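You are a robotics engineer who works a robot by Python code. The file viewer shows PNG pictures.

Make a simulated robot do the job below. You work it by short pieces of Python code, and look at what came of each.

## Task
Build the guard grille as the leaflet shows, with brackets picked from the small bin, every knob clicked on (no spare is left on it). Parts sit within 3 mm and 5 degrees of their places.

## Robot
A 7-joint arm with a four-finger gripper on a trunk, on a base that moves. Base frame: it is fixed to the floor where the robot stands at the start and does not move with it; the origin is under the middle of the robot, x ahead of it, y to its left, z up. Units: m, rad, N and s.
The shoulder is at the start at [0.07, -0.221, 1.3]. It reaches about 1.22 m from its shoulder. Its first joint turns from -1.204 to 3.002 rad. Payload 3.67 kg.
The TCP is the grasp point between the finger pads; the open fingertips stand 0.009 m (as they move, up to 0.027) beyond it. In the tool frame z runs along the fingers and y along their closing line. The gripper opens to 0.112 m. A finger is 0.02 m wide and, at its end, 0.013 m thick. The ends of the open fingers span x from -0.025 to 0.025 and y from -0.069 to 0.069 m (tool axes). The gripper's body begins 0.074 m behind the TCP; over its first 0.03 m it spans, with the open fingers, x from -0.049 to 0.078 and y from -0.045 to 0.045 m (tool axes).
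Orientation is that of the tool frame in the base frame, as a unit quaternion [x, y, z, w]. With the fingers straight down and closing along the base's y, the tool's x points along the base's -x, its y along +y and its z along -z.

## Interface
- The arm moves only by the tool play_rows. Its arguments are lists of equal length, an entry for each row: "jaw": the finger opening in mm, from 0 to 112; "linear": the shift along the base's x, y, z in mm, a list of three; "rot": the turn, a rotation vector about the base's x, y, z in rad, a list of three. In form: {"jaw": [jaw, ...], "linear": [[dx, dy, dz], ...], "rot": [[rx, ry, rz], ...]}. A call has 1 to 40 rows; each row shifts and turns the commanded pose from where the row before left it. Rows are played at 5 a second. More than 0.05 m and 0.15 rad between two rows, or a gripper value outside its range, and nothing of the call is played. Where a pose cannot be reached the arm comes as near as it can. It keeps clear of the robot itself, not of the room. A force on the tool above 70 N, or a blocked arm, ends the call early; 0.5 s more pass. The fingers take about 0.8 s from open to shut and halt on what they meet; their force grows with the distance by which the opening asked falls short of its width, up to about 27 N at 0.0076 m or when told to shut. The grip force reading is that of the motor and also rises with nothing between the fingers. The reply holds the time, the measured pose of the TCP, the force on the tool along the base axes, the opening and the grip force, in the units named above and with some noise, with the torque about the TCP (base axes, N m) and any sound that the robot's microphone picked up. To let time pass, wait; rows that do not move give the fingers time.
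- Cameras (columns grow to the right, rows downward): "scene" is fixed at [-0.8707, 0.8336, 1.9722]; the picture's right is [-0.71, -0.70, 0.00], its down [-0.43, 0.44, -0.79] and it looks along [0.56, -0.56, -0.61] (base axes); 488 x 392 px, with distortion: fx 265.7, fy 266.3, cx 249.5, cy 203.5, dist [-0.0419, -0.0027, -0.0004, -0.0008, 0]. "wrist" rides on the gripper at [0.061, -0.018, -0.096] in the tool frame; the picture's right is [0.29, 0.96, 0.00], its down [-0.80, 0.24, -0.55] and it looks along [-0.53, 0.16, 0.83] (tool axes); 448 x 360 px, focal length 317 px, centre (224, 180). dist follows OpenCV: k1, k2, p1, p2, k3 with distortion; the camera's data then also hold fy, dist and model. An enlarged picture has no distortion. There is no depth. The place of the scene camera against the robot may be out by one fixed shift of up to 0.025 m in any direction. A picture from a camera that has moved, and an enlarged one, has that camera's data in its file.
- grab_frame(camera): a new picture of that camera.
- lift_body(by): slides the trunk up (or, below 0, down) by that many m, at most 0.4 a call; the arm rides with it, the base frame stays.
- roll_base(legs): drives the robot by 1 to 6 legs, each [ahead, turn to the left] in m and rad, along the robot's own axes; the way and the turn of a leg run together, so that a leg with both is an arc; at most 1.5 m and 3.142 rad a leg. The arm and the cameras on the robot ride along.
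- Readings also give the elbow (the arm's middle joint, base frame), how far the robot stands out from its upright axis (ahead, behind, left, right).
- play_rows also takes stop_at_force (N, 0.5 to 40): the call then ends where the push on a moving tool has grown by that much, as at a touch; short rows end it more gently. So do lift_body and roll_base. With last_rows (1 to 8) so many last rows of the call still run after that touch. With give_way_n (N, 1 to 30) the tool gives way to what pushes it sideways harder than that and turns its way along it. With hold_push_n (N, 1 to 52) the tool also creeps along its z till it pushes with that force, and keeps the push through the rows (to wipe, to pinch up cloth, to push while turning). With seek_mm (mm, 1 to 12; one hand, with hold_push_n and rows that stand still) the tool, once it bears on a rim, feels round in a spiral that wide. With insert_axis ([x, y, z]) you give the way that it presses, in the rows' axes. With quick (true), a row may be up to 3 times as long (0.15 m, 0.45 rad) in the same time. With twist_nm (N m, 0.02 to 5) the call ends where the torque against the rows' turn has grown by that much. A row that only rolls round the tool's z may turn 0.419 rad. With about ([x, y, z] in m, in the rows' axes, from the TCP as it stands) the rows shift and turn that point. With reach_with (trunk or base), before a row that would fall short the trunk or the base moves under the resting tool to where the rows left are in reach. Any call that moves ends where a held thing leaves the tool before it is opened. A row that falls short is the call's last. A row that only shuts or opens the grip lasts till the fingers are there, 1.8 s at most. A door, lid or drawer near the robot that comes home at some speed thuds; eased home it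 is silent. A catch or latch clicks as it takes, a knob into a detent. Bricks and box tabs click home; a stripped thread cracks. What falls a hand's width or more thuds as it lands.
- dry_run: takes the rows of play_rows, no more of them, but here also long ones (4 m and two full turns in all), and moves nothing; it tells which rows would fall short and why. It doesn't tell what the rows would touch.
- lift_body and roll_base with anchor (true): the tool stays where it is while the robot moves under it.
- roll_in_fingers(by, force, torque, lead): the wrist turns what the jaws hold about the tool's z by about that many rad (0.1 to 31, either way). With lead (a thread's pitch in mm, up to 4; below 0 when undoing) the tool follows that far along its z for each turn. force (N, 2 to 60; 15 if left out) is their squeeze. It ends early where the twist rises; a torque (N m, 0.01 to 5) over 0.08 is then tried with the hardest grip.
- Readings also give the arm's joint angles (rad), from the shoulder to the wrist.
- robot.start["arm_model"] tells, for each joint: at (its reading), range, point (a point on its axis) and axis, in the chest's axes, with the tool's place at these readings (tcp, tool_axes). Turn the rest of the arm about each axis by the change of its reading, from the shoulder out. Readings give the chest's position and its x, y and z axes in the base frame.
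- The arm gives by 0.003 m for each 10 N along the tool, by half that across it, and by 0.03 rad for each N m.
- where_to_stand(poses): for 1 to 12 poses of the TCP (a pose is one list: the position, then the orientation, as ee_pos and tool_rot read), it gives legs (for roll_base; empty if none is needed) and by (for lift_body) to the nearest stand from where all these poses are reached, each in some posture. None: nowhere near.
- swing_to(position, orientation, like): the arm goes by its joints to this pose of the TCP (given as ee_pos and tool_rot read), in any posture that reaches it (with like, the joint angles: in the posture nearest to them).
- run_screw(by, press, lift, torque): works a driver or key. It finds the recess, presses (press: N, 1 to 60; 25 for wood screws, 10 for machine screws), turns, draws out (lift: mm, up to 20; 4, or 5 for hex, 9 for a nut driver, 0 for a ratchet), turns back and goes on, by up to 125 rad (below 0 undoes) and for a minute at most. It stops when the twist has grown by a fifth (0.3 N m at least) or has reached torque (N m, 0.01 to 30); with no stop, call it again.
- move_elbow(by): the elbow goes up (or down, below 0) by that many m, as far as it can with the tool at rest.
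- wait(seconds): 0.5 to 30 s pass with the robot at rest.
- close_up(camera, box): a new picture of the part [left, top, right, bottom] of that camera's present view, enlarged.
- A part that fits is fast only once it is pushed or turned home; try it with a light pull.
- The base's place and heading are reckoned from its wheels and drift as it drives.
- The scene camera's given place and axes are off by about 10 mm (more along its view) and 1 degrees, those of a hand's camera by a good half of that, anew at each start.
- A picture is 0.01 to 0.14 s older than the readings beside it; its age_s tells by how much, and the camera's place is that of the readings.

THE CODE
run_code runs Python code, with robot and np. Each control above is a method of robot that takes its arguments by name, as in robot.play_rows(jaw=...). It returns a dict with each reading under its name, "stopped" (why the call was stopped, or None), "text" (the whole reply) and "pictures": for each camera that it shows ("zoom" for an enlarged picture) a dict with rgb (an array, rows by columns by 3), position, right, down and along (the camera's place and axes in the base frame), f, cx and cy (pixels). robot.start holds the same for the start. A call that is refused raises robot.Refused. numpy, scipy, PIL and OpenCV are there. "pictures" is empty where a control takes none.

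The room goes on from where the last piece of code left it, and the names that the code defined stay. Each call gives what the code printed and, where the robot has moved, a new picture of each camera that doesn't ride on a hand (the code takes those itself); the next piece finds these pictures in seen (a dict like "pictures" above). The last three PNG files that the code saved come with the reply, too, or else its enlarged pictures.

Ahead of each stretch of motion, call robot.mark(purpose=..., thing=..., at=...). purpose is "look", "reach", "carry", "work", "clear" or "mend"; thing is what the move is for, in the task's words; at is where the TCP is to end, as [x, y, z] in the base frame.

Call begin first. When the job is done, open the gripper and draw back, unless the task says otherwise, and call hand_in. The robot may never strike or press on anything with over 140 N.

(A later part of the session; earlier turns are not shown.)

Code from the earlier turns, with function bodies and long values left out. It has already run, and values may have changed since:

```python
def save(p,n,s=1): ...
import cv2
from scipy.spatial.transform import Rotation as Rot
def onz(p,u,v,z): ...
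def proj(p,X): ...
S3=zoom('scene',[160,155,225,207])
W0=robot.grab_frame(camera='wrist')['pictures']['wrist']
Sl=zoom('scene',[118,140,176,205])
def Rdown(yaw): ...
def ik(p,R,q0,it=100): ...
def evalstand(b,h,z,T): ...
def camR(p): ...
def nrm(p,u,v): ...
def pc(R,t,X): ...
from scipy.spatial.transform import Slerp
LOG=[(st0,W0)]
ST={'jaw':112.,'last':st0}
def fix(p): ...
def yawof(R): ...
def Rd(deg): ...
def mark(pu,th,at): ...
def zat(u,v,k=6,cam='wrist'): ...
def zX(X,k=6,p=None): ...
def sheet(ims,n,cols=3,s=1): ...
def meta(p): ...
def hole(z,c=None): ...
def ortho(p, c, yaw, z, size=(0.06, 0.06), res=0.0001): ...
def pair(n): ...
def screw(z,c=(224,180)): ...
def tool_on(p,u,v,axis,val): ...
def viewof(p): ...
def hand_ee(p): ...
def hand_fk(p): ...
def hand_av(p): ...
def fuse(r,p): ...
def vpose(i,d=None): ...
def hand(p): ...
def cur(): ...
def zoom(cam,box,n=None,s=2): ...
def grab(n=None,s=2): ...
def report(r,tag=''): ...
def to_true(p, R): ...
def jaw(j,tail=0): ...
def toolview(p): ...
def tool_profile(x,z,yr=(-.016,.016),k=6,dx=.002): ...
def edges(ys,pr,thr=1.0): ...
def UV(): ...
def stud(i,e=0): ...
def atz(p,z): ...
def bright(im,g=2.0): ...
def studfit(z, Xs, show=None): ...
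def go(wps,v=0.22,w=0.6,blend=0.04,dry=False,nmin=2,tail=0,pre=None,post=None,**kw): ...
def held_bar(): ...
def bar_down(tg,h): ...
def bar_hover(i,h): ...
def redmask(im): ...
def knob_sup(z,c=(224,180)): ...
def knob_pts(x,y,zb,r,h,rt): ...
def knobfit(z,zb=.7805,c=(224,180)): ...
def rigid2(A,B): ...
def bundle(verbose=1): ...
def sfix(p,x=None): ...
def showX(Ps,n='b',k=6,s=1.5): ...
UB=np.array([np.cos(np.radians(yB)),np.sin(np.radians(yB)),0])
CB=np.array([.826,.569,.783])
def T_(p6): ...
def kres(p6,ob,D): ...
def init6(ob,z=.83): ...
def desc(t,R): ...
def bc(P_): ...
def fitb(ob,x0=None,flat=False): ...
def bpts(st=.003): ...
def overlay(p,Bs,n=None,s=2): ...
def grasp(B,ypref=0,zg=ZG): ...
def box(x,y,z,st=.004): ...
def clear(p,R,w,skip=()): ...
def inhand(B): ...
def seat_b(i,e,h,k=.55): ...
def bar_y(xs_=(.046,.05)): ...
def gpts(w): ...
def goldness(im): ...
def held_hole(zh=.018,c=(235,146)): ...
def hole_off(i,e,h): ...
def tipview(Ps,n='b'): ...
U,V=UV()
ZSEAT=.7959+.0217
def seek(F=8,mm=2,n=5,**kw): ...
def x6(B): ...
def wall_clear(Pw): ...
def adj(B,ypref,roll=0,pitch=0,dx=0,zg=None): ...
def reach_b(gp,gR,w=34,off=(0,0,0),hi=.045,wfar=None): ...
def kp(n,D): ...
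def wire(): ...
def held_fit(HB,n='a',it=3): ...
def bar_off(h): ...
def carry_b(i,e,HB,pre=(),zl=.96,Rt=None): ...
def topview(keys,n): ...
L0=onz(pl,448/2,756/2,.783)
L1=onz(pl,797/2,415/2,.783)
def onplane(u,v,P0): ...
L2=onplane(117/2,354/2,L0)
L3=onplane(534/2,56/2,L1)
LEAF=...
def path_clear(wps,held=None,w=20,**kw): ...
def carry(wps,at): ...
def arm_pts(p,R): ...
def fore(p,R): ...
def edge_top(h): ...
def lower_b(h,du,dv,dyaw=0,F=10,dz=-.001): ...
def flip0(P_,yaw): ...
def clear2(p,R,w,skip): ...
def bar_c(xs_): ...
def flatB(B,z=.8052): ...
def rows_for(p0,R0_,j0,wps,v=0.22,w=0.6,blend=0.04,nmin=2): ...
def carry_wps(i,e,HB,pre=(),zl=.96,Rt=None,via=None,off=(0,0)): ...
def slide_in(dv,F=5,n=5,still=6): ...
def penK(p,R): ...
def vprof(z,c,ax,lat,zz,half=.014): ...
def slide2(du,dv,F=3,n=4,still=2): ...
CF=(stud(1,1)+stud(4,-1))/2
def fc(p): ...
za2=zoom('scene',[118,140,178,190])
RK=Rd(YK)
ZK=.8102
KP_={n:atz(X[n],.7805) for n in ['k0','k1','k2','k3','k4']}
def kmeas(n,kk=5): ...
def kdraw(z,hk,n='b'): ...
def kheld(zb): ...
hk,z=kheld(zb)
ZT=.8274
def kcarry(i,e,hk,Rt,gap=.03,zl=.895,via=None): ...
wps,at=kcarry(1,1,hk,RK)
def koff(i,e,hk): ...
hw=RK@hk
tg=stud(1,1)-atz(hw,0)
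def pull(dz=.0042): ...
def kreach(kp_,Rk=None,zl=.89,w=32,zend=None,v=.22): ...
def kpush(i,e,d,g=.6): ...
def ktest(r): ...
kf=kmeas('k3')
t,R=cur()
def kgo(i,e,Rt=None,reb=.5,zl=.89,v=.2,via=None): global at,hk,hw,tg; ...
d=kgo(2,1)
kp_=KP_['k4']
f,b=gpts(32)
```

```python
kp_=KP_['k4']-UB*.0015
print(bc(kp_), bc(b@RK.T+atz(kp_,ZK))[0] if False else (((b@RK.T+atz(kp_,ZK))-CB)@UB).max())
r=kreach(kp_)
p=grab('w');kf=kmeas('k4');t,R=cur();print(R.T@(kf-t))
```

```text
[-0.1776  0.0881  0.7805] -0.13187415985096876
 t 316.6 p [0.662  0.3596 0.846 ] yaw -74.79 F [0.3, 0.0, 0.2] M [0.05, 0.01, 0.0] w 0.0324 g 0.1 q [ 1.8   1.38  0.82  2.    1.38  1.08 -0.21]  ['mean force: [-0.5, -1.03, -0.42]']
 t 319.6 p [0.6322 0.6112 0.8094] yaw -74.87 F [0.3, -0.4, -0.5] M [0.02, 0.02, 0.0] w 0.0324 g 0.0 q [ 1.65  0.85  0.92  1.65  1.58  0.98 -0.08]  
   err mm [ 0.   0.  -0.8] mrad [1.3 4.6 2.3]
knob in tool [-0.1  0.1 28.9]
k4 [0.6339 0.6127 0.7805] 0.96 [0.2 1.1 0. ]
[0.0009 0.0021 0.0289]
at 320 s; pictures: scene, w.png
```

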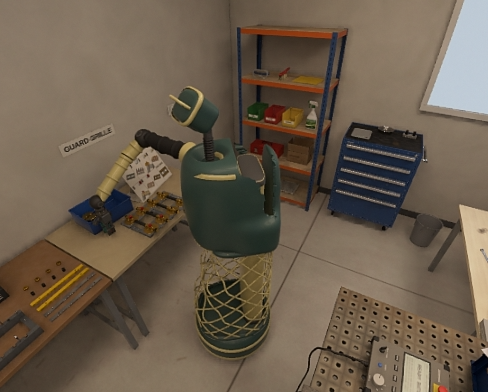

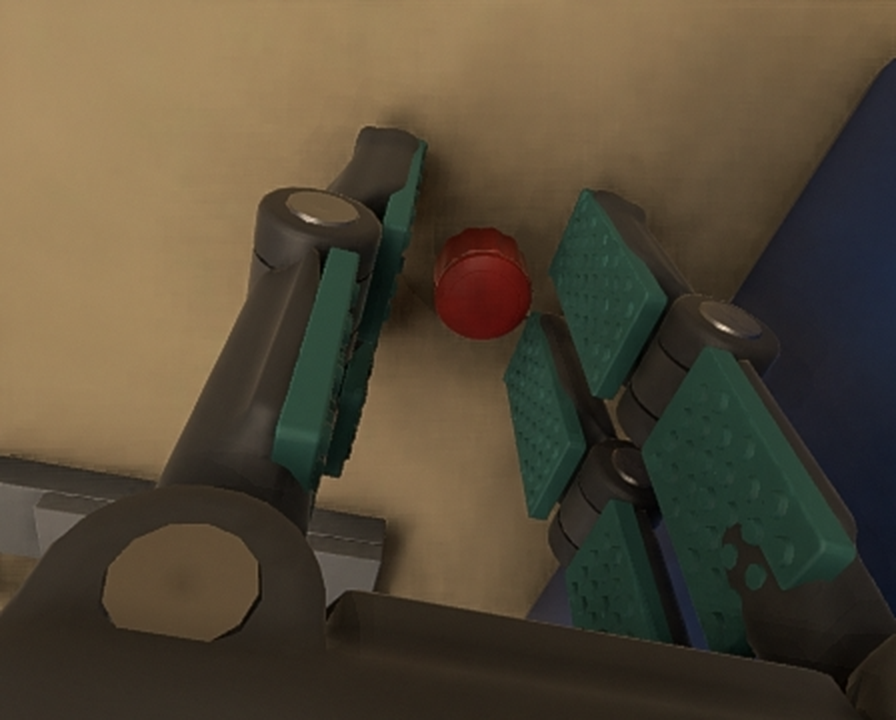

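```python
G_=np.vstack([f[::5],b[::3],box((-.05,.05),(-.05,.05),(-.27,-.104),.02)])
for ie in [(3,1),(4,1)]: print(ie,LEAF.query(G_@RK.T+atz(stud(*ie),.845))[0].min())
d=kgo(3,1,v=.22)
if np.linalg.norm(d)<.0022:
    r=kpush(3,1,d)
    if 'snap' in r['text']: print('holds',ktest(r))
p=grab('w')
```

```text
(3, 1) 0.06635792017273953
(4, 1) 0.08264353906927399
 t 320.4 p [0.6318 0.6118 0.8091] yaw -74.88 F [0.0, -0.8, -0.3] M [0.0, -0.01, 0.01] w 0.0179 g 27.1 q [ 1.65  0.85  0.92  1.65  1.58  0.98 -0.08]  ['mean force: [-0.35, 0.33, 0.04]']
knob in hand [ 1.57 -0.38 28.65] res [ 1.9  0.7 -0.7  1.7  0.2  0.4 -2.1  0.7  0.6  2.3]
 t 324.1 p [0.6936 0.2595 0.8595] yaw -74.79 F [-0.4, -0.5, 0.2] M [-0.02, 0.02, 0.01] w 0.0179 g 27.1 q [ 1.93  1.63  0.77  2.02  1.35  1.18 -0.42]  
   err mm [-0.4  1.2  0.4] mrad [2.9 0.4 3.7]
knob off (x,y) true -0.4 1.3  cmd 0.0 0.0  bottom z 0.8308
 t 325.9 p [0.6942 0.2585 0.8455] yaw -74.86 F [-3.4, 0.8, 9.4] M [0.08, 0.11, -0.02] w 0.0179 g 26.7 q [ 1.92  1.61  0.75  2.    1.35  1.14 -0.42]  ['heard: snap']
   err mm [0.2 0.2 3.8] mrad [6.5 2.9 2.5]
knob off (x,y) true 0.1 0.4  cmd 0.0 0.0  bottom z 0.8169
 t 327.0 p [0.6941 0.2585 0.8455] yaw -74.87 F [-2.0, 2.7, -3.6] M [0.11, 0.01, 0.02] w 0.0179 g 26.8 q [ 1.92  1.61  0.75  2.    1.34  1.14 -0.42]  ['mean force: [-2.96, 2.16, -4.05]']
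   err mm [ 0.1  0.2 -1.2] mrad [6.2 2.7 2.3]
rose 0.0 mm, Fz -3.6
holds True
at 327 s; pictures: scene, w.png
```

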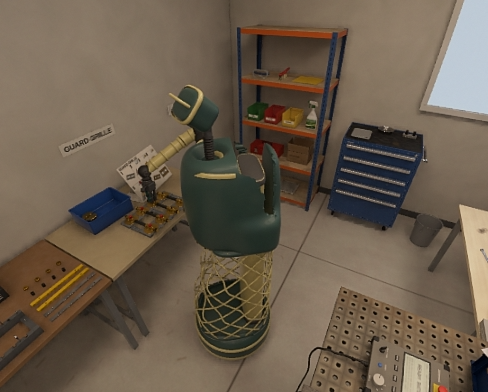

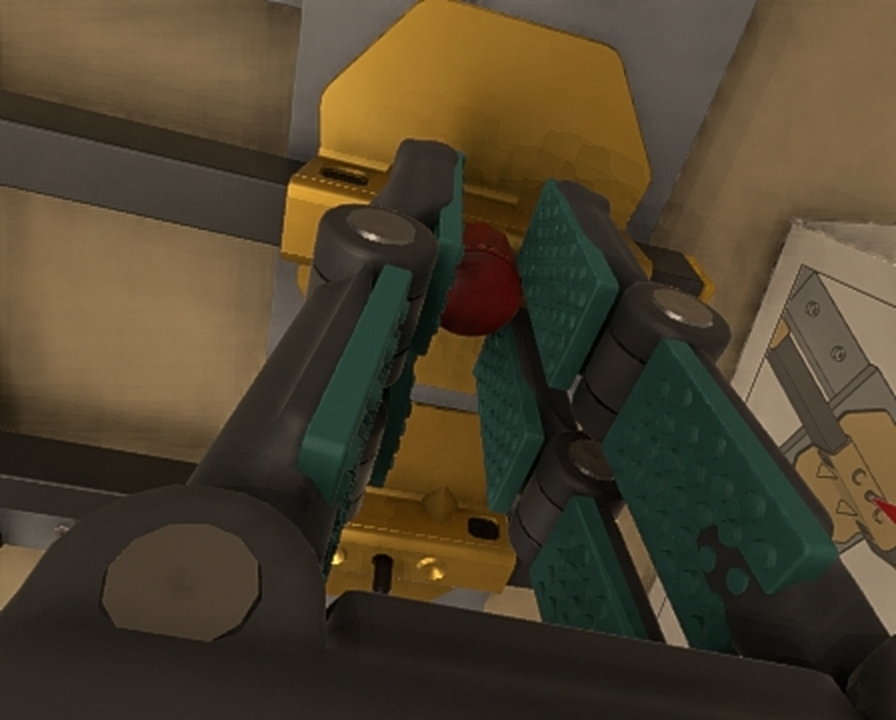

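```python
SZ=[zoom('scene',bx) for bx in ([40,185,121,250],[100,165,181,230],[120,140,201,205])]
sheet([bright(s['rgb'],1.5) for s in SZ],'c',2,1.7)
def ortho(q,ur=(-.3,.75),vr=(-.65,1.0),res=.002,zz=.785):
    uu,vv=np.meshgrid(np.arange(ur[1],ur[0],-res),np.arange(vr[1],vr[0],-res),indexing='ij')
    P_=atz(CF,zz)+uu[...,None]*U+vv[...,None]*V;uv=proj(q,P_.reshape(-1,3)).reshape(*uu.shape,2).astype(np.float32)-.5
    fr=((P_-q['position'])@q['along'])>0.02;uv[~fr]=-10
    return cv2.remap(q['rgb'],uv[...,0],uv[...,1],cv2.INTER_LINEAR)
print(fc(np.array([.66,-.228,.78])),fc(np.array([1.035,-.09,.78])),fc(L0),fc(L1),fc(L2),fc(L3),fc(CB))
```

```text
[-0.0898 -0.5071] [ 0.3094 -0.4895] [ 0.175  -0.0332] [ 0.2492 -0.4465] [ 0.3213 -0.0069] [ 0.397  -0.4199] [0.3104 0.2018]
at 327 s; pictures: c.png
```

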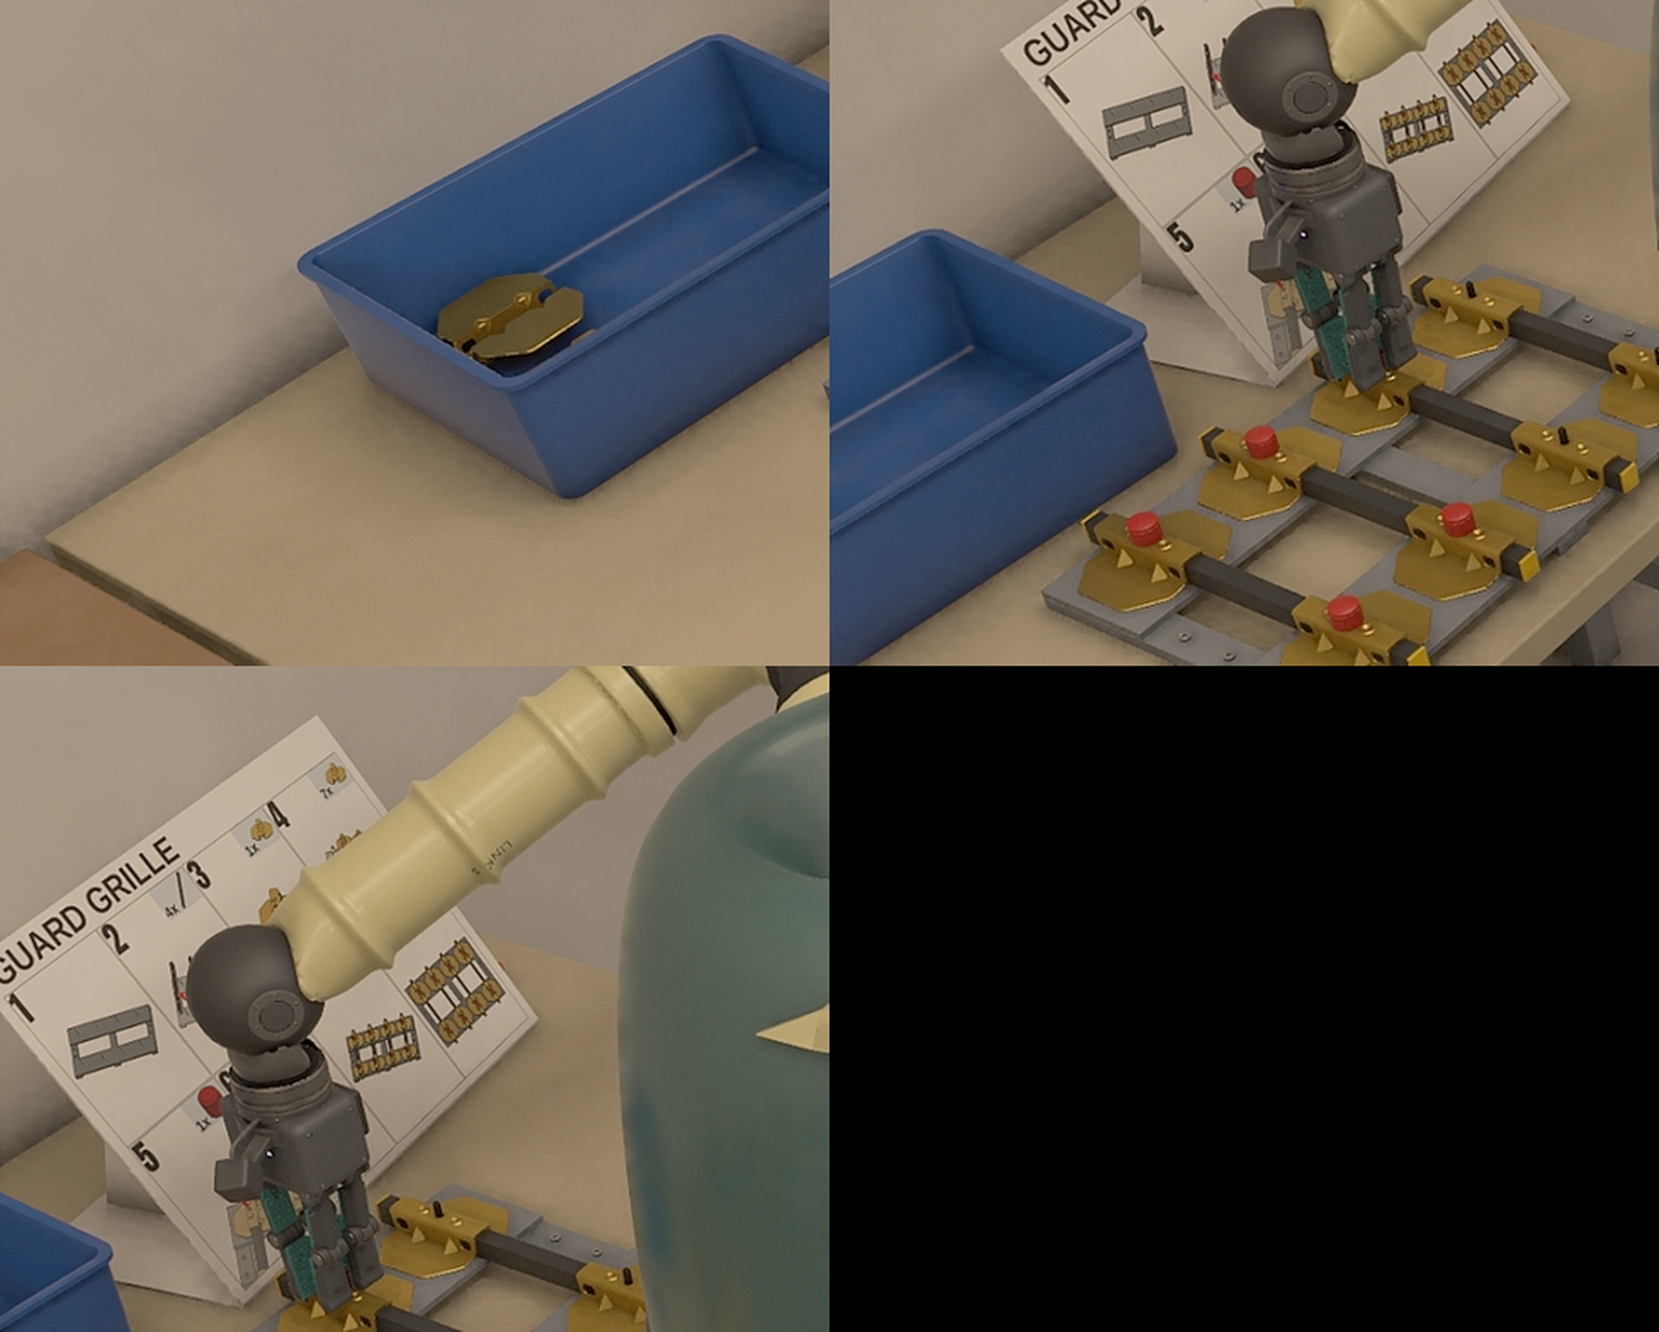

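```python
def mk(im):
    im=im.copy();f_=lambda P_:(int((1.0-(P_-CF)@V)/.002),int((.75-(P_-CF)@U)/.002))
    for P_ in (L0,L1,L2,L3): cv2.circle(im,f_(P_),3,(0,255,0),-1)
    for u_ in np.arange(-.2,.71,.1): cv2.putText(im,'%.1f'%u_,(0,int((.75-u_)/.002)+4),0,.35,(0,255,0),1)
    for v_ in np.arange(-.6,1,.1): cv2.putText(im,'%.1f'%v_,(int((1-v_)/.002)-10,520),0,.35,(0,255,0),1)
    return im
a=np.zeros((525,825,3),np.uint8)
for s in SZ+[S3,Sl]:
    o=ortho(sfix(s),zz=.7805)[:525,:825];m=(a.sum(2)==0);a[m]=o[m]
b_=ortho(fix(W0) if 'vid' in W0 else W0,zz=.7805)[:525,:825]
sheet([mk(bright(a,1.5)),mk(bright(b_,1.5))],'c',1,1.5)
```

```text
at 327 s; pictures: c.png
```

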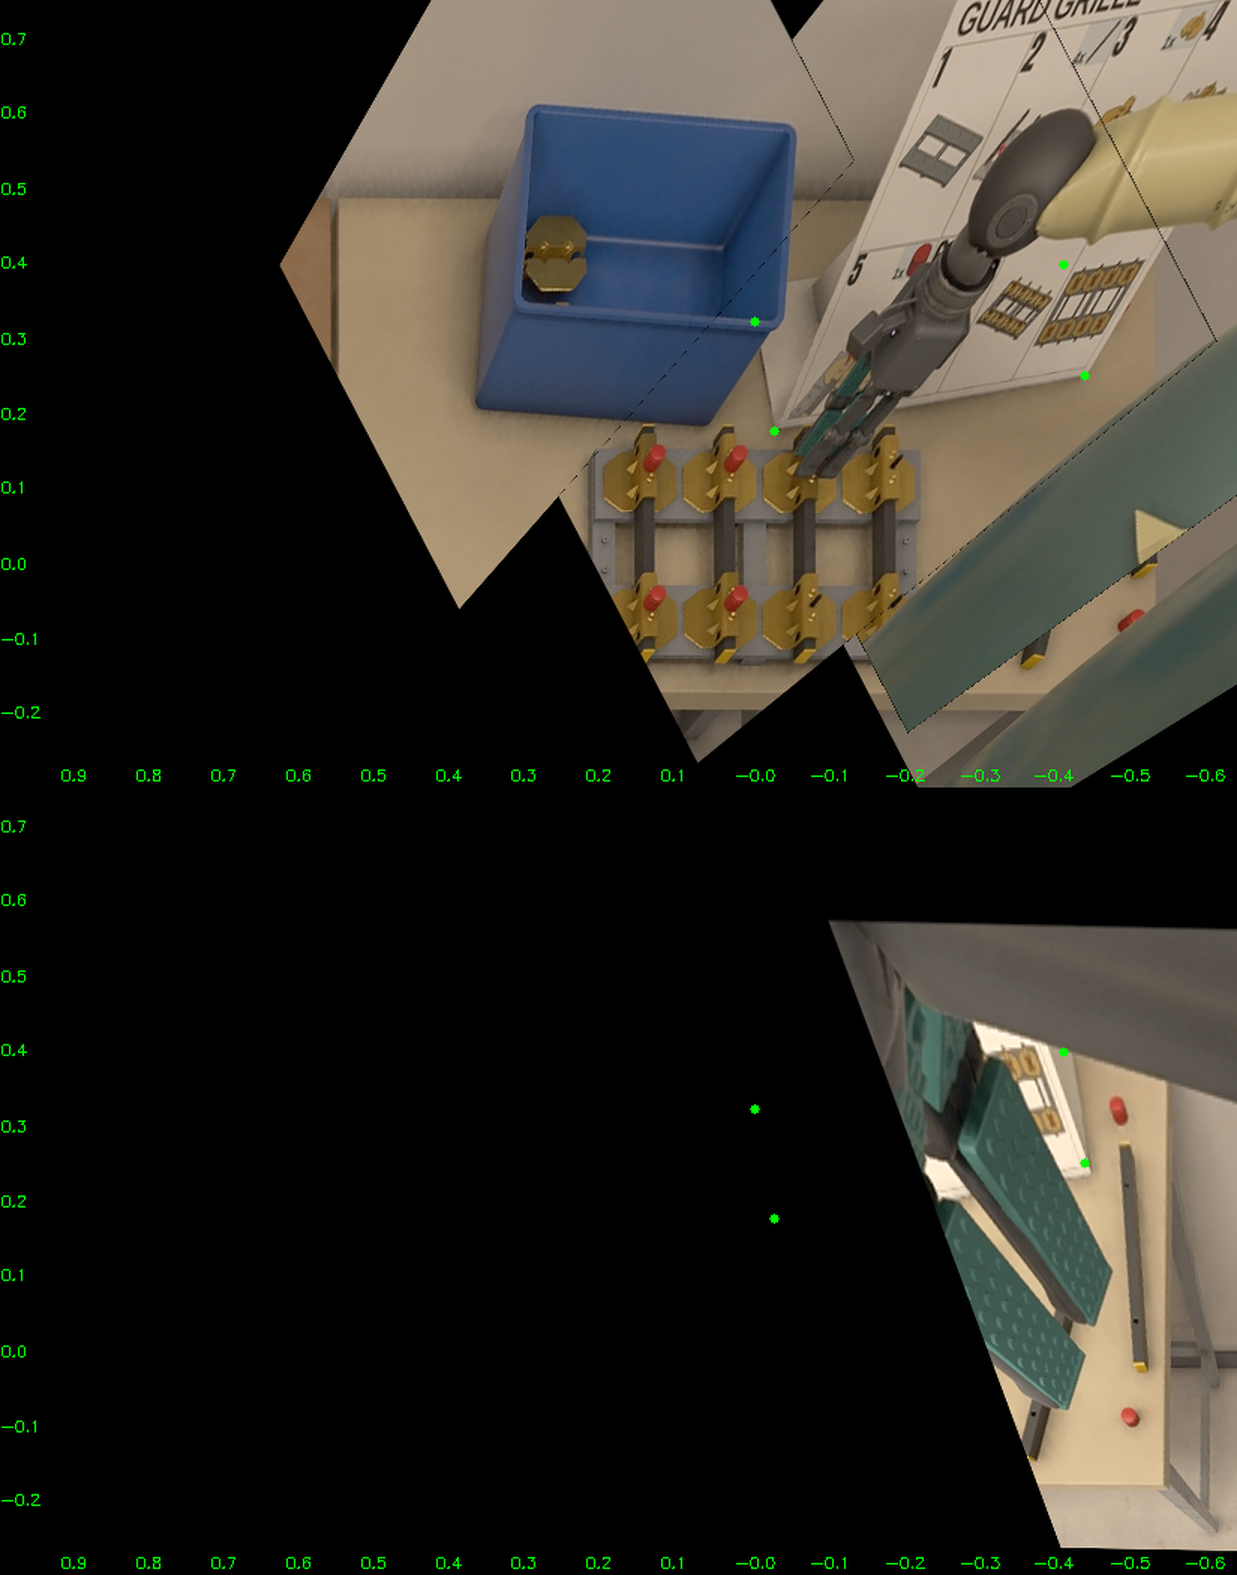

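```python
q=fix(W0) if 'vid' in W0 else W0
print('wall foot',fc(onz(q,250/2,372/2,.0)),fc(onz(q,500/2,366/2,.0)),fc(onz(q,250/2,350/2,.0)))
KF=onz(q,630/2,605/2,.788);KNr=onz(q,686/2,268/2,.788);print(KF,fc(KF),KNr,fc(KNr))
def FP(u,v,z): return atz(CF+U*u+V*v,z)
p0=ST['cp'].copy()
for yw in (0,10,-20):
    R1=Rd(yw);Rm=Slerp([0,1],Rot.from_matrix([ST['cR'],R1]))
    wps=[(atz(p0,.875),ST['cR'],32),(FP(.075,-.12,.92),Rm(.15).as_matrix(),36),(FP(.13,-.42,.94),Rm(.8).as_matrix(),50),(FP(.26,-.515,.94),R1,50)]
    m=path_clear(wps,None,50,v=.22);go(wps+[(FP(.31,-.49,.81),R1,32)],v=.22,w=.72,dry=True)
```

```text
wall foot [ 0.5334 -1.1556] [ 0.5278 -0.5742] [ 0.4727 -1.144 ]
[ 1.0355 -0.0947  0.788 ] [ 0.3084 -0.4941] [ 0.6578 -0.2311  0.788 ] [-0.0929 -0.5093]
rows 17 leaflet 58 bin [54, 64, 85, 117, 150, 182, 216, 253, 291, 332, 373, 411, 439, 464, 488, 503, 508]
20 every row is in reach
rows 18 leaflet 58 bin [54, 64, 85, 116, 148, 175, 206, 238, 272, 307, 344, 383, 419, 447, 473, 495, 509, 514]
20 would fall short: row 17, 18, 19 (row 17: joint 7 at its end (1 is at the shoulder); short by 0.028 m and 0.0 rad; another posture of the arm reaches the last pose; with reach_with the robot looks for a place from which the rows are in reach)
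rows 17 leaflet 60 bin [54, 64, 85, 117, 150, 182, 216, 252, 290, 329, 368, 403, 428, 451, 473, 486, 491]
20 every row is in reach
at 327 s; pictures: scene
```

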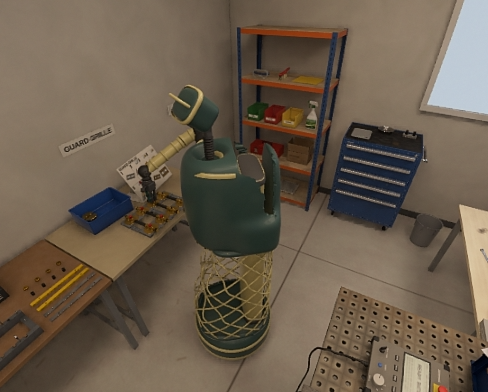

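```python
s0=sfix(zoom('scene',[200,0,400,260]));
def spix(u,v,z):
    s=sfix(zoom('scene',[u-20,v-16,u+20,v+16]));return onz(s,s['rgb'].shape[1]/2,s['rgb'].shape[0]/2,z)
print('shelf front right foot',spix(308,222,0),'back right foot',spix(320,195,0))
print('shelf top left front if 1.8 high',spix(237,28,1.8),spix(335,38,1.8))
```

```text
shelf front right foot [ 0.2109 -1.1836  0.    ] back right foot [ 0.4037 -1.7152  0.    ]
shelf top left front if 1.8 high [ 1.086  -0.9785  1.8   ] [ 0.1253 -0.9627  1.8   ]
at 327 s; pictures: 900_zoom.png, 901_zoom.png, 902_zoom.png
```

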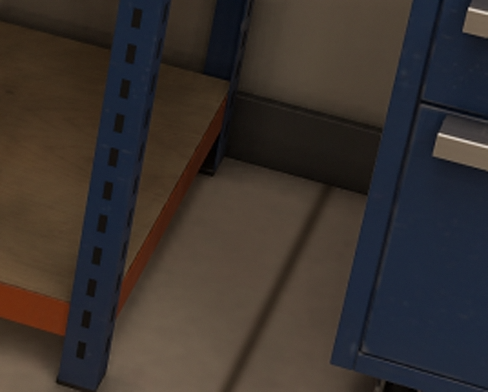

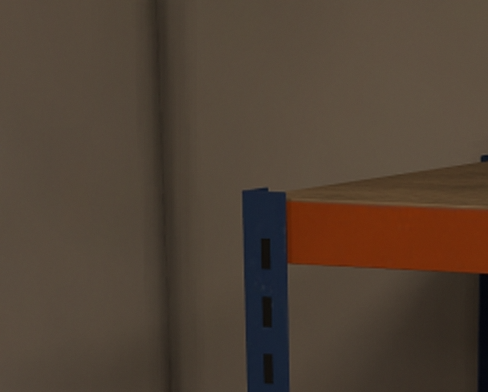

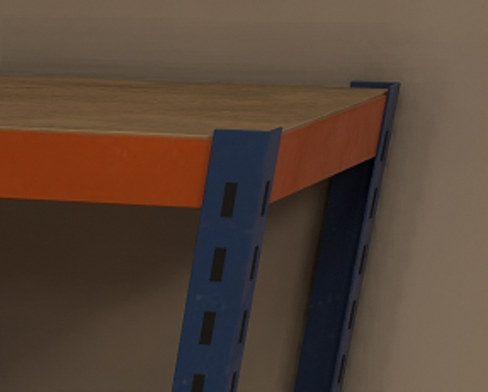

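```python
mark('clear','knob',atz(ST['cp'],.875));r=jaw(32)
R1=Rd(-5);Rm=Slerp([0,1],Rot.from_matrix([ST['cR'],R1]));p0=ST['cp'].copy()
wps=[(atz(p0,.875),ST['cR'],32),(FP(.075,-.12,.92),Rm(.15).as_matrix(),34),(FP(.13,-.42,.94),Rm(.8).as_matrix(),44),(FP(.275,-.51,.93),R1,44)]
mark('reach','knob',atz(KF,ZK))
r=go(wps,v=.22,w=.72,blend=.05);print(r['elbow'])
p=grab('w')
```

```text
t 328.1 p [0.6941 0.258  0.8453] yaw -74.85 F [-0.2, -0.7, 0.0] M [0.02, 0.02, -0.02] w 0.0316 g 0.1 q [ 1.92  1.61  0.75  2.    1.34  1.14 -0.42]  ['mean force: [-0.17, -0.01, -0.5]']
 t 332.3 p [ 1.0009 -0.2089  0.9048] yaw -13.54 F [0.1, -0.5, -1.2] M [0.05, -0.03, 0.0] w 0.044 g 0.0 q [ 1.94  1.92  1.16  1.23  1.4   1.49 -2.59] STOP stopped in row 16: the arm was blocked; the commanded pose is now the measured one ['stops so far: 1', 'stopped in row 16: the arm was blocked; the commanded pose is now the measured one']
   err mm [ -7.6 -88.9 -25.2] mrad [ -44.9   44.8 -148. ]
[0.4948, -0.2722, 1.2287]
at 332 s; pictures: scene, w.png
```

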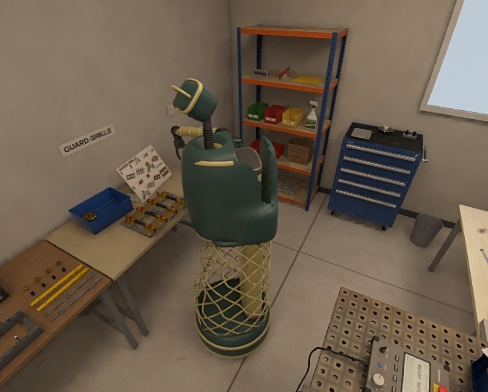

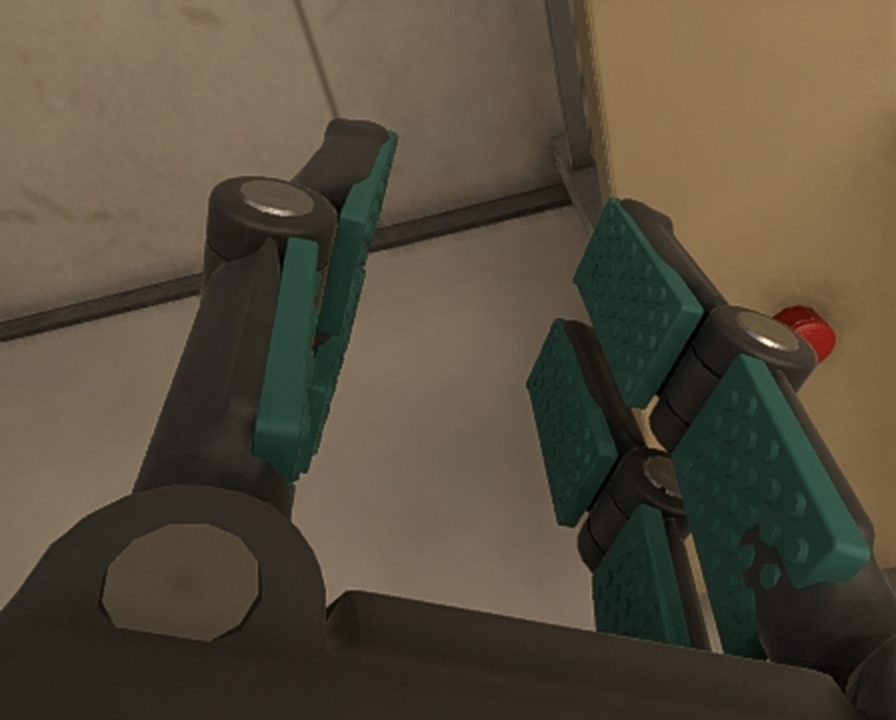

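```python
print(r['text']);print(LOG[-2][0]['text'])
s1=zoom('scene',[110,100,250,212]);s2=zoom('scene',[118,140,178,190])
sheet([bright(s1['rgb'],1.4),bright(s2['rgb'],1.4)],'c',2,1.8)
print(za2['rgb'].shape,s2['rgb'].shape)
a_=cv2.cvtColor(za2['rgb'],cv2.COLOR_RGB2GRAY).astype(np.float32)[60:330,20:330];b_=cv2.cvtColor(s2['rgb'],cv2.COLOR_RGB2GRAY).astype(np.float32)[60:330,20:330]
print('leaflet shift px',cv2.phaseCorrelate(a_,b_))
print([(j['at'],j['range']) for j in robot.start['arm_model']['joints']] if 'joints' in robot.start['arm_model'] else robot.start['arm_model'])
```

```text
time: 332.3
ee_pos: [1.0009, -0.209, 0.9046]
tool_rot: [0.117, 0.993, -0.023, -0.021]
wrist_force: [0.1, -0.5, -1.2]
torque: [0.05, -0.03, 0.0]
gripper_width: 0.044
grip_force: 0.0
joint angles: [1.944, 1.925, 1.157, 1.229, 1.403, 1.494, -2.59]
elbow: [0.4948, -0.2722, 1.2287]
joints allow a turn about the tool's z of: [5.76, -0.175]
trunk travel left (down, up): [-0.745, 0.095]
robot x, y, heading: [-0.0679, 0.1828, 0.972]
stands out: [0.347, 0.28, 0.302, 1.165]
chest position: [-0.0077, 0.1445, 1.3023]
chest axes: [[0.5634, 0.8262, 0.0011], [-0.825, 0.5625, 0.0549], [0.0448, -0.0318, 0.9985]]
stops so far: 1
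stopped in row 16: the arm was blocked; the commanded pose is now the measured one
time: 328.1
ee_pos: [0.6946, 0.2581, 0.8447]
tool_rot: [0.608, 0.794, 0.003, -0.001]
wrist_force: [-0.2, -0.7, 0.0]
mean force: [-0.17, -0.01, -0.5]
torque: [0.02, 0.02, -0.02]
gripper_width: 0.0316
grip_force: 0.1
joint angles: [1.915, 1.614, 0.747, 2.005, 1.34, 1.143, -0.415]
elbow: [0.5937, -0.165, 1.2743]
joints allow a turn about the tool's z of: [3.316, -2.443]
trunk travel left (down, up): [-0.745, 0.095]
robot x, y, heading: [-0.068, 0.1829, 0.972]
stands out: [0.551, 0.28, 0.3, 0.822]
chest position: [-0.0653, 0.1846, 1.2966]
chest axes: [[0.5635, 0.8261, -0.0003], [-0.8261, 0.5635, 0.0008], [0.0008, -0.0002, 1.0]]
(392, 488, 3) (392, 488, 3)
leaflet shift px ((0.0016626052471622188, 0.001051138051224143), 0.9828712790100663)
{'at': [2.13698, 1.37898, 1.03585, 2.12494, 1.66993, 1.53624, -2.42531], 'range': [[-1.15192, 2.96706], [-0.40143, 2.56563], [-2.56563, 2.56563], [0.03491, 2.51327], [-2.86234, 2.86234], [-2.00713, 2.00713], [-3.00197, 3.00197]], 'point': [[0.0698, -0.1352, 0.0002], [0.0698, -0.2205, 0.0002], [0.0949, -0.3737, 0.0163], [0.1895, -0.7249, 0.0547], [0.3293, -0.6515, 0.0529], [0.5753, -0.4374, 0.0416], [0.5754, -0.4374, -0.0134]], 'axis': [[0.0, -1.0, 0.0007], [0.5365, -0.0006, -0.8439], [0.1609, -0.9816, 0.103], [-0.0393, 0.0979, 0.9944], [0.7539, 0.6561, -0.0348], [-0.6565, 0.7543, -0.0008], [0.0003, -0.0008, -1.0]], 'slides': [False, False, False, False, False, False, False], 'tcp': [0.5754, -0.4375, -0.1799], 'tool_axes': [[-1.0, 0.0001, -0.0003], [0.0001, 1.0, -0.0008], [0.0003, -0.0008, -1.0]]}
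at 332 s; pictures: c.png
```

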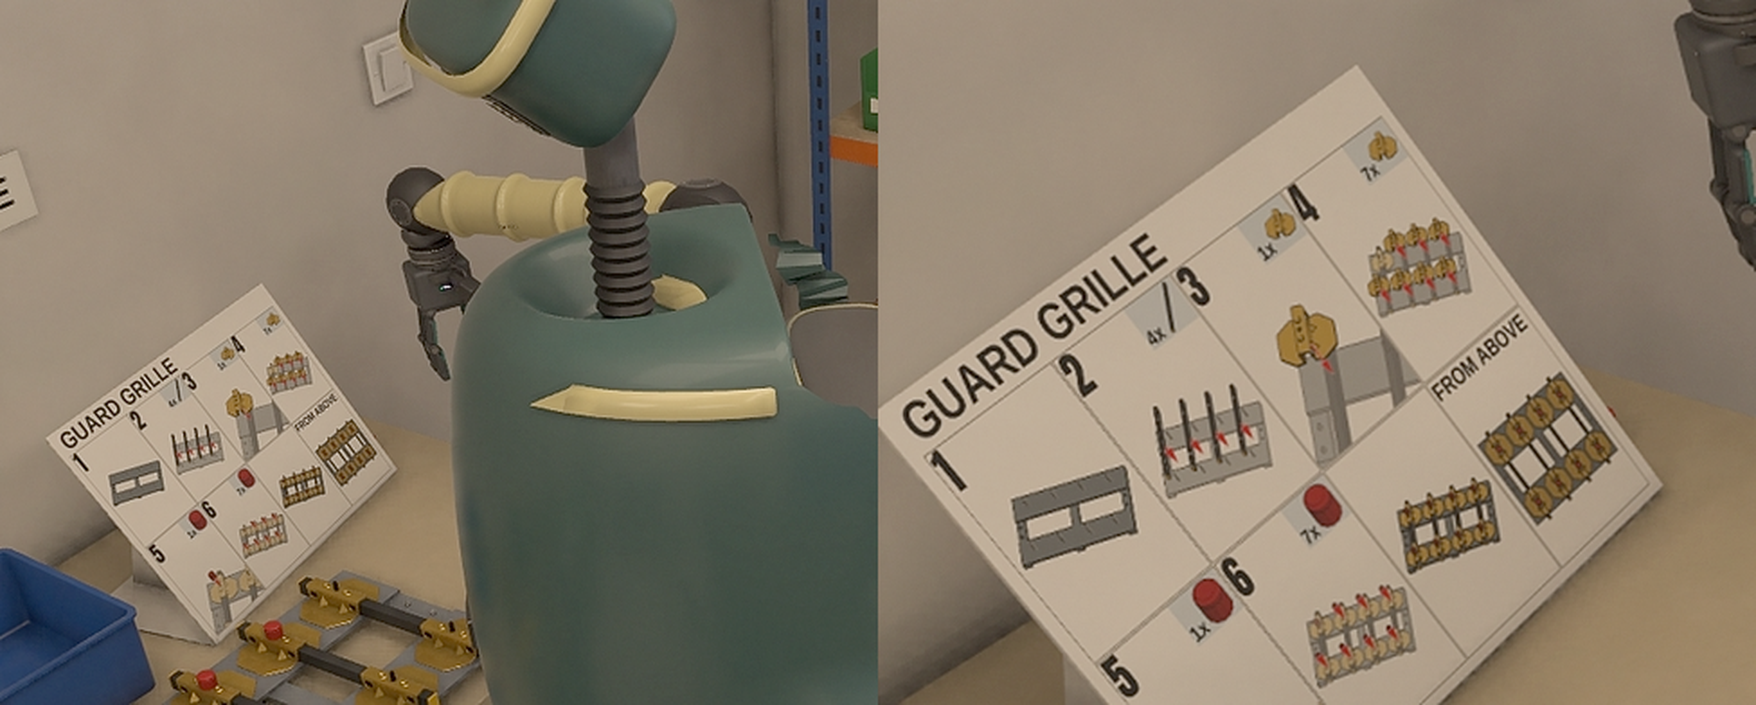

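```python
s1=zoom('scene',[180,270,290,370]);save(dict(s1,rgb=bright(s1['rgb'],1.5)),'c',2)
q=fix(p);print('knob predicted',proj(q,KF)*2)
print(robot.start['text'][:3000])
for L_ in LOG[::6]+LOG[-3:]:
    d_=L_[0];print(d_['time'],d_['stands out'],np.round(d_['chest axes'][2],4),d_['robot x, y, heading'])
```

```text
knob predicted [[777.161 284.572]]
time: 0.0
ee_pos: [0.5766, -0.4397, 1.1191]
tool_rot: [0.001, 1.0, 0.0, -0.001]
wrist_force: [-0.5, 0.3, 0.2]
torque: [-0.01, 0.01, 0.0]
gripper_width: 0.1116
grip_force: 0.1
joint angles: [2.136, 1.379, 1.037, 2.126, 1.67, 1.536, -2.426]
elbow: [0.192, -0.7253, 1.3554]
trunk travel left (down, up): [-0.748, 0.092]
robot x, y, heading: [0.0033, 0.0001, 0.002]
stands out: [0.631, 0.28, 0.3, 0.814]
chest position: [-0.0009, -0.0008, 1.2987]
chest axes: [[1.0, 0.0, -0.0002], [0.0, 1.0, 0.0007], [0.0002, -0.0007, 1.0]]
0.0 [0.631, 0.28, 0.3, 0.814] [ 0.0002 -0.0007  1.    ] [0.0033, 0.0001, 0.002]
12.9 [0.662, 0.28, 0.318, 0.3] [0.0003 0.     1.    ] [0.0033, 0.0001, 0.002]
23.2 [0.783, 0.28, 0.3, 0.563] [ 0.0002 -0.0004  1.    ] [0.0033, 0.0001, 0.002]
36.6 [0.938, 0.28, 0.3, 0.536] [ 0.0002 -0.0004  1.    ] [0.0033, 0.0001, 0.002]
74.7 [0.678, 0.28, 0.3, 0.766] [ 0.0006 -0.0001  1.    ] [-0.068, 0.1829, 0.972]
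89.2 [0.61, 0.28, 0.3, 0.79] [ 0.0006 -0.0002  1.    ] [-0.068, 0.1829, 0.972]
101.0 [0.684, 0.28, 0.3, 0.787] [ 0.0008 -0.0003  1.    ] [-0.068, 0.1829, 0.972]
112.6 [0.883, 0.28, 0.3, 0.737] [ 0.0005 -0.0003  1.    ] [-0.068, 0.1829, 0.972]
142.3 [0.924, 0.28, 0.3, 0.706] [ 0.001  -0.0002  1.    ] [-0.068, 0.1829, 0.972]
156.3 [0.832, 0.28, 0.3, 0.746] [ 0.001  -0.0002  1.    ] [-0.068, 0.1829, 0.972]
171.2 [0.819, 0.28, 0.3, 0.769] [ 0.0009 -0.0003  1.    ] [-0.068, 0.1829, 0.972]
185.2 [0.576, 0.28, 0.3, 0.792] [ 0.0004 -0.0003  1.    ] [-0.068, 0.1829, 0.972]
195.3 [0.778, 0.28, 0.3, 0.777] [ 0.0009 -0.0002  1.    ] [-0.068, 0.1829, 0.972]
209.3 [0.494, 0.28, 0.3, 0.822] [ 0.0006 -0.0001  1.    ] [-0.068, 0.1829, 0.972]
222.4 [0.942, 0.28, 0.3, 0.691] [ 0.001  -0.0001  1.    ] [-0.068, 0.1829, 0.972]
234.1 [0.423, 0.28, 0.3, 0.826] [ 0.0007 -0.0003  1.    ] [-0.068, 0.1829, 0.972]
245.9 [0.999, 0.28, 0.3, 0.598] [ 0.0008 -0.0001  1.    ] [-0.068, 0.1829, 0.972]
258.4 [0.376, 0.28, 0.3, 0.782] [ 0.0006 -0.0004  1.    ] [-0.068, 0.1829, 0.972]
268.9 [0.685, 0.28, 0.3, 0.791] [ 0.0008 -0.0002  1.    ] [-0.068, 0.1829, 0.972]
278.4 [0.667, 0.28, 0.3, 0.724] [ 0.0007 -0.0001  1.    ] [-0.068, 0.1829, 0.972]
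288.0 [0.537, 0.28, 0.3, 0.784] [-0.0005 -0.0004  1.    ] [-0.068, 0.1829, 0.972]
299.2 [0.474, 0.28, 0.3, 0.824] [ 0.0006 -0.0004  1.    ] [-0.068, 0.1829, 0.972]
311.5 [0.62, 0.28, 0.3, 0.816] [ 0.0007 -0.0002  1.    ] [-0.068, 0.1829, 0.972]
320.4 [0.814, 0.28, 0.3, 0.69] [ 0.0007 -0.0001  1.    ] [-0.068, 0.1829, 0.972]
327.0 [0.551, 0.28, 0.3, 0.822] [ 0.0008 -0.0002  1.    ] [-0.068, 0.1829, 0.972]
328.1 [0.551, 0.28, 0.3, 0.822] [ 0.0008 -0.0002  1.    ] [-0.068, 0.1829, 0.972]
332.3 [0.347, 0.28, 0.302, 1.165] [ 0.0448 -0.0318  0.9985] [-0.0679, 0.1828, 0.972]
at 332 s; pictures: c.png
```

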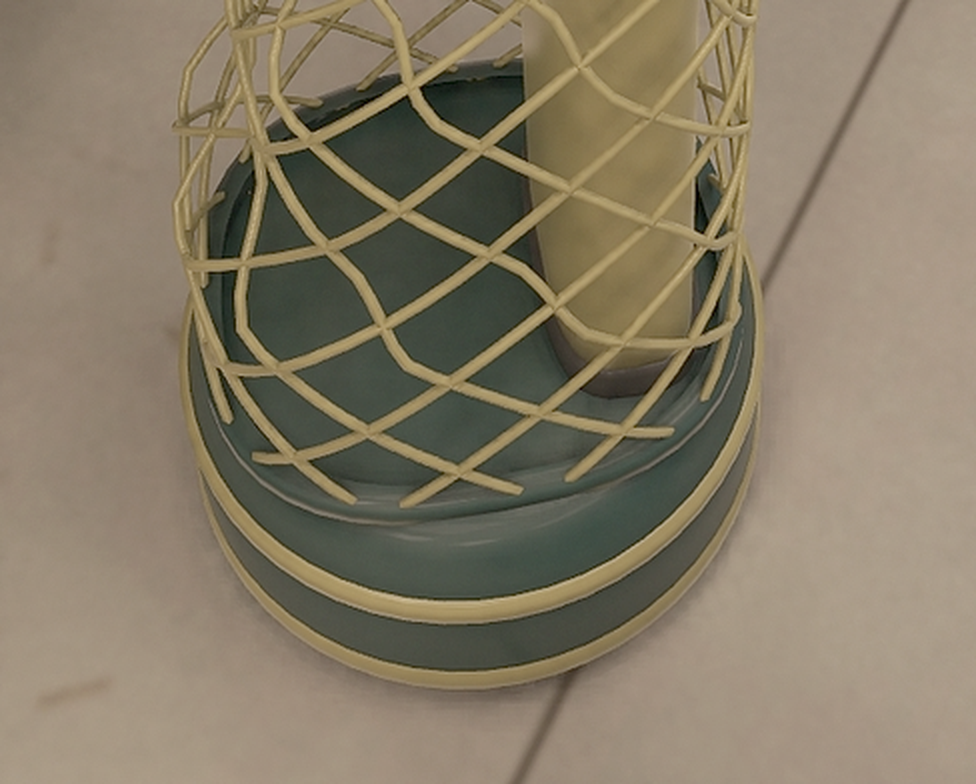

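```python
def tilt(r=None):
    r=ST['last'] if r is None else r;z_=np.array(r['chest axes'][2]);print('   tilt deg %.2f'%np.degrees(np.arccos(z_[2]/np.linalg.norm(z_))),'out',r['stands out'],'elbow',r['elbow'],'chest',r['chest position'])
print(grab()['position'],p['position'])
R1=Rd(-30)
wps=[(np.array([.90,-.215,.98]),Rd(-20),44),(np.array([.72,-.17,1.01]),R1,44)]
m=path_clear(wps,None,44,v=.12)
mark('mend','robot leaning',wps[-1][0])
r=go(wps,v=.12,w=.4);tilt()
```

```text
[ 0.9421 -0.2078  1.0042] [ 0.9421 -0.2078  1.0042]
rows 16 leaflet 127 bin [562, 561, 560, 559, 559, 558, 554, 546, 537, 527, 518, 509, 499, 491, 486, 484]
 t 336.0 p [ 0.7239 -0.0994  1.0379] yaw -23.57 F [0.8, 0.5, -0.6] M [-0.01, 0.0, 0.02] w 0.044 g 0.0 q [ 1.9   2.33  1.41  2.01  1.38  1.69 -2.07]  ['stops so far: 1']
   err mm [ 3.9 70.6 27.9] mrad [  7.  -56.5 113. ]
   tilt deg 0.03 out [0.28, 0.326, 0.3, 0.861] elbow [0.3167, -0.3666, 1.1831] chest [-0.065, 0.1849, 1.2958]
at 336 s; pictures: scene
```

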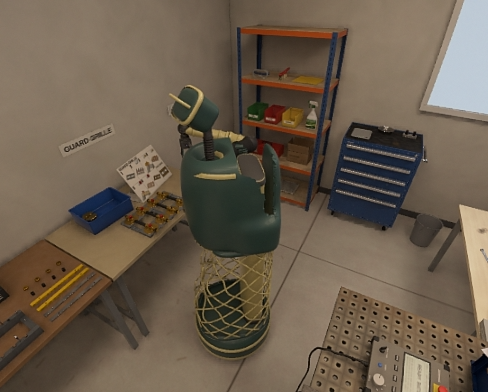

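```python
ST['cp'],ST['cR']=cur()
p=grab('w');print(proj(fix(p),KF)*2,proj(fix(p),KNr)*2,proj(fix(p),FP(.44,-.5,.788))*2)
s1=zoom('scene',[118,184,198,242]);save(s1,'b',2)
```

```text
[[503.0781 472.9314]] [[137.8776 -70.4458]] [[550.7944 563.9476]]
at 336 s; pictures: w.png, b.png
```

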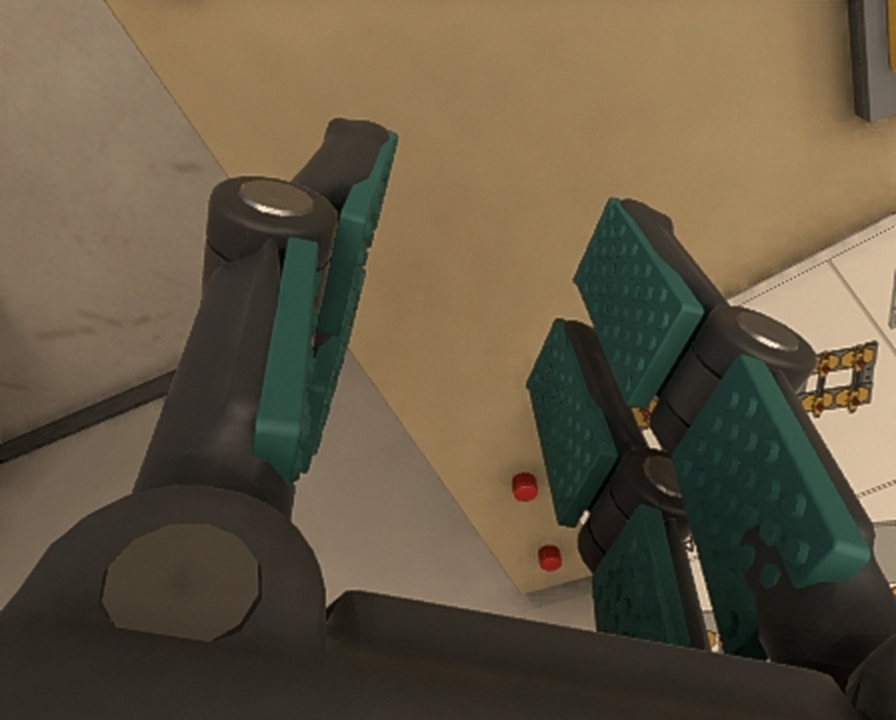

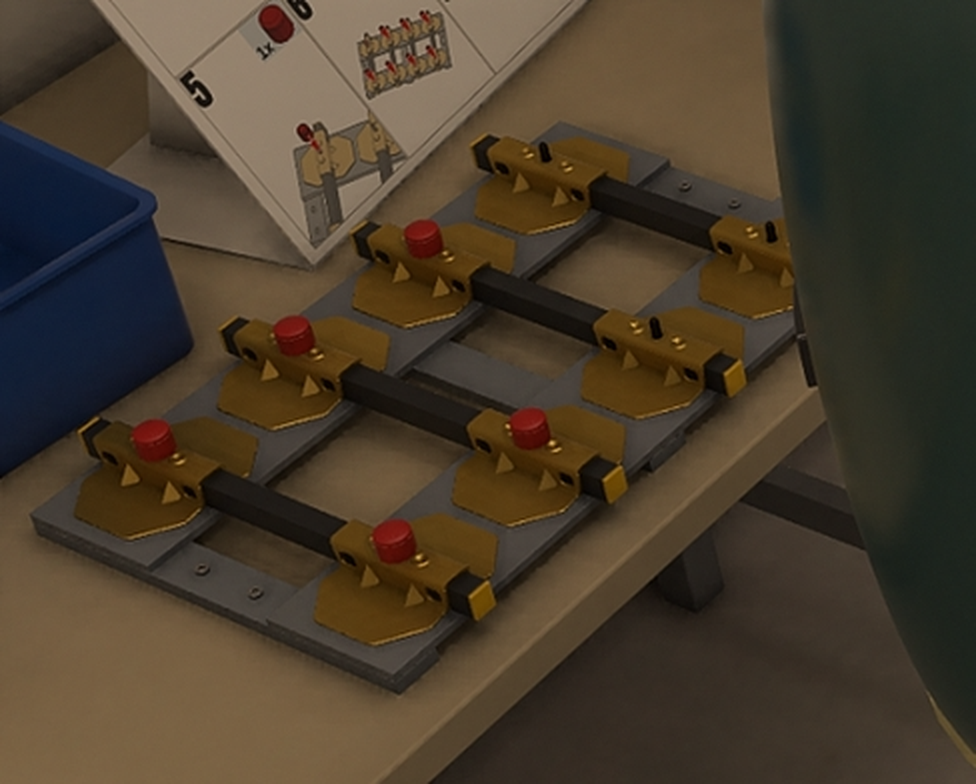

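```python
zk=zat(268,262,6);save(dict(zk,rgb=bright(zk['rgb'],1.5)),'b',2)
q=fix(zk);c1=proj(q,onz(fix(p),524/2,487/2,.788))[0];c2=proj(q,onz(fix(p),549/2,558/2,.788))[0]
KP_['f1'],s1_=knobfit(zk,c=tuple(c1));KP_['f2'],s2_=knobfit(zk,c=tuple(c2));print(KP_['f1'],fc(KP_['f1']),s1_,KP_['f2'],fc(KP_['f2']),s2_)
print('table corner',fc(onz(fix(p),527/2,594/2,.7805)))
s=sfix(zoom('scene',[152,95,192,127]));dd_=(onz(s,244,196,1.0)-s['position']);tt=(0.53-(s['position']-CF)@U)/(dd_@U);sw=s['position']+dd_*tt;print('switch',sw,fc(sw))
q0=Rot.from_matrix(Rd(-10)).as_quat().tolist()
poses=[list(atz(KP_['f1'],ZK))+q0,list(atz(KP_['f2'],ZK))+q0,list(atz(KNr,ZK))+q0]+[list(atz(stud(*ie),.845))+q0 for ie in[(3,-1),(4,1),(4,-1)]]
print(robot.where_to_stand(poses=[[float(x) for x in p_] for p_ in poses])['text'])
```

```text
[ 1.0553 -0.0785  0.7805] [ 0.3322 -0.4847] 0.30274327459794664 [ 1.1543 -0.0609  0.7805] [ 0.4319 -0.4981] 0.2912240237704139
table corner [ 0.4869 -0.5398]
switch [ 1.3597 -0.382   1.1604] [ 0.53   -0.8664]
legs: [[0.0, 1.25], [-0.2372, 0.0], [0.0, -1.25]]
by: 0.0
at 336 s; pictures: scene, b.png
```

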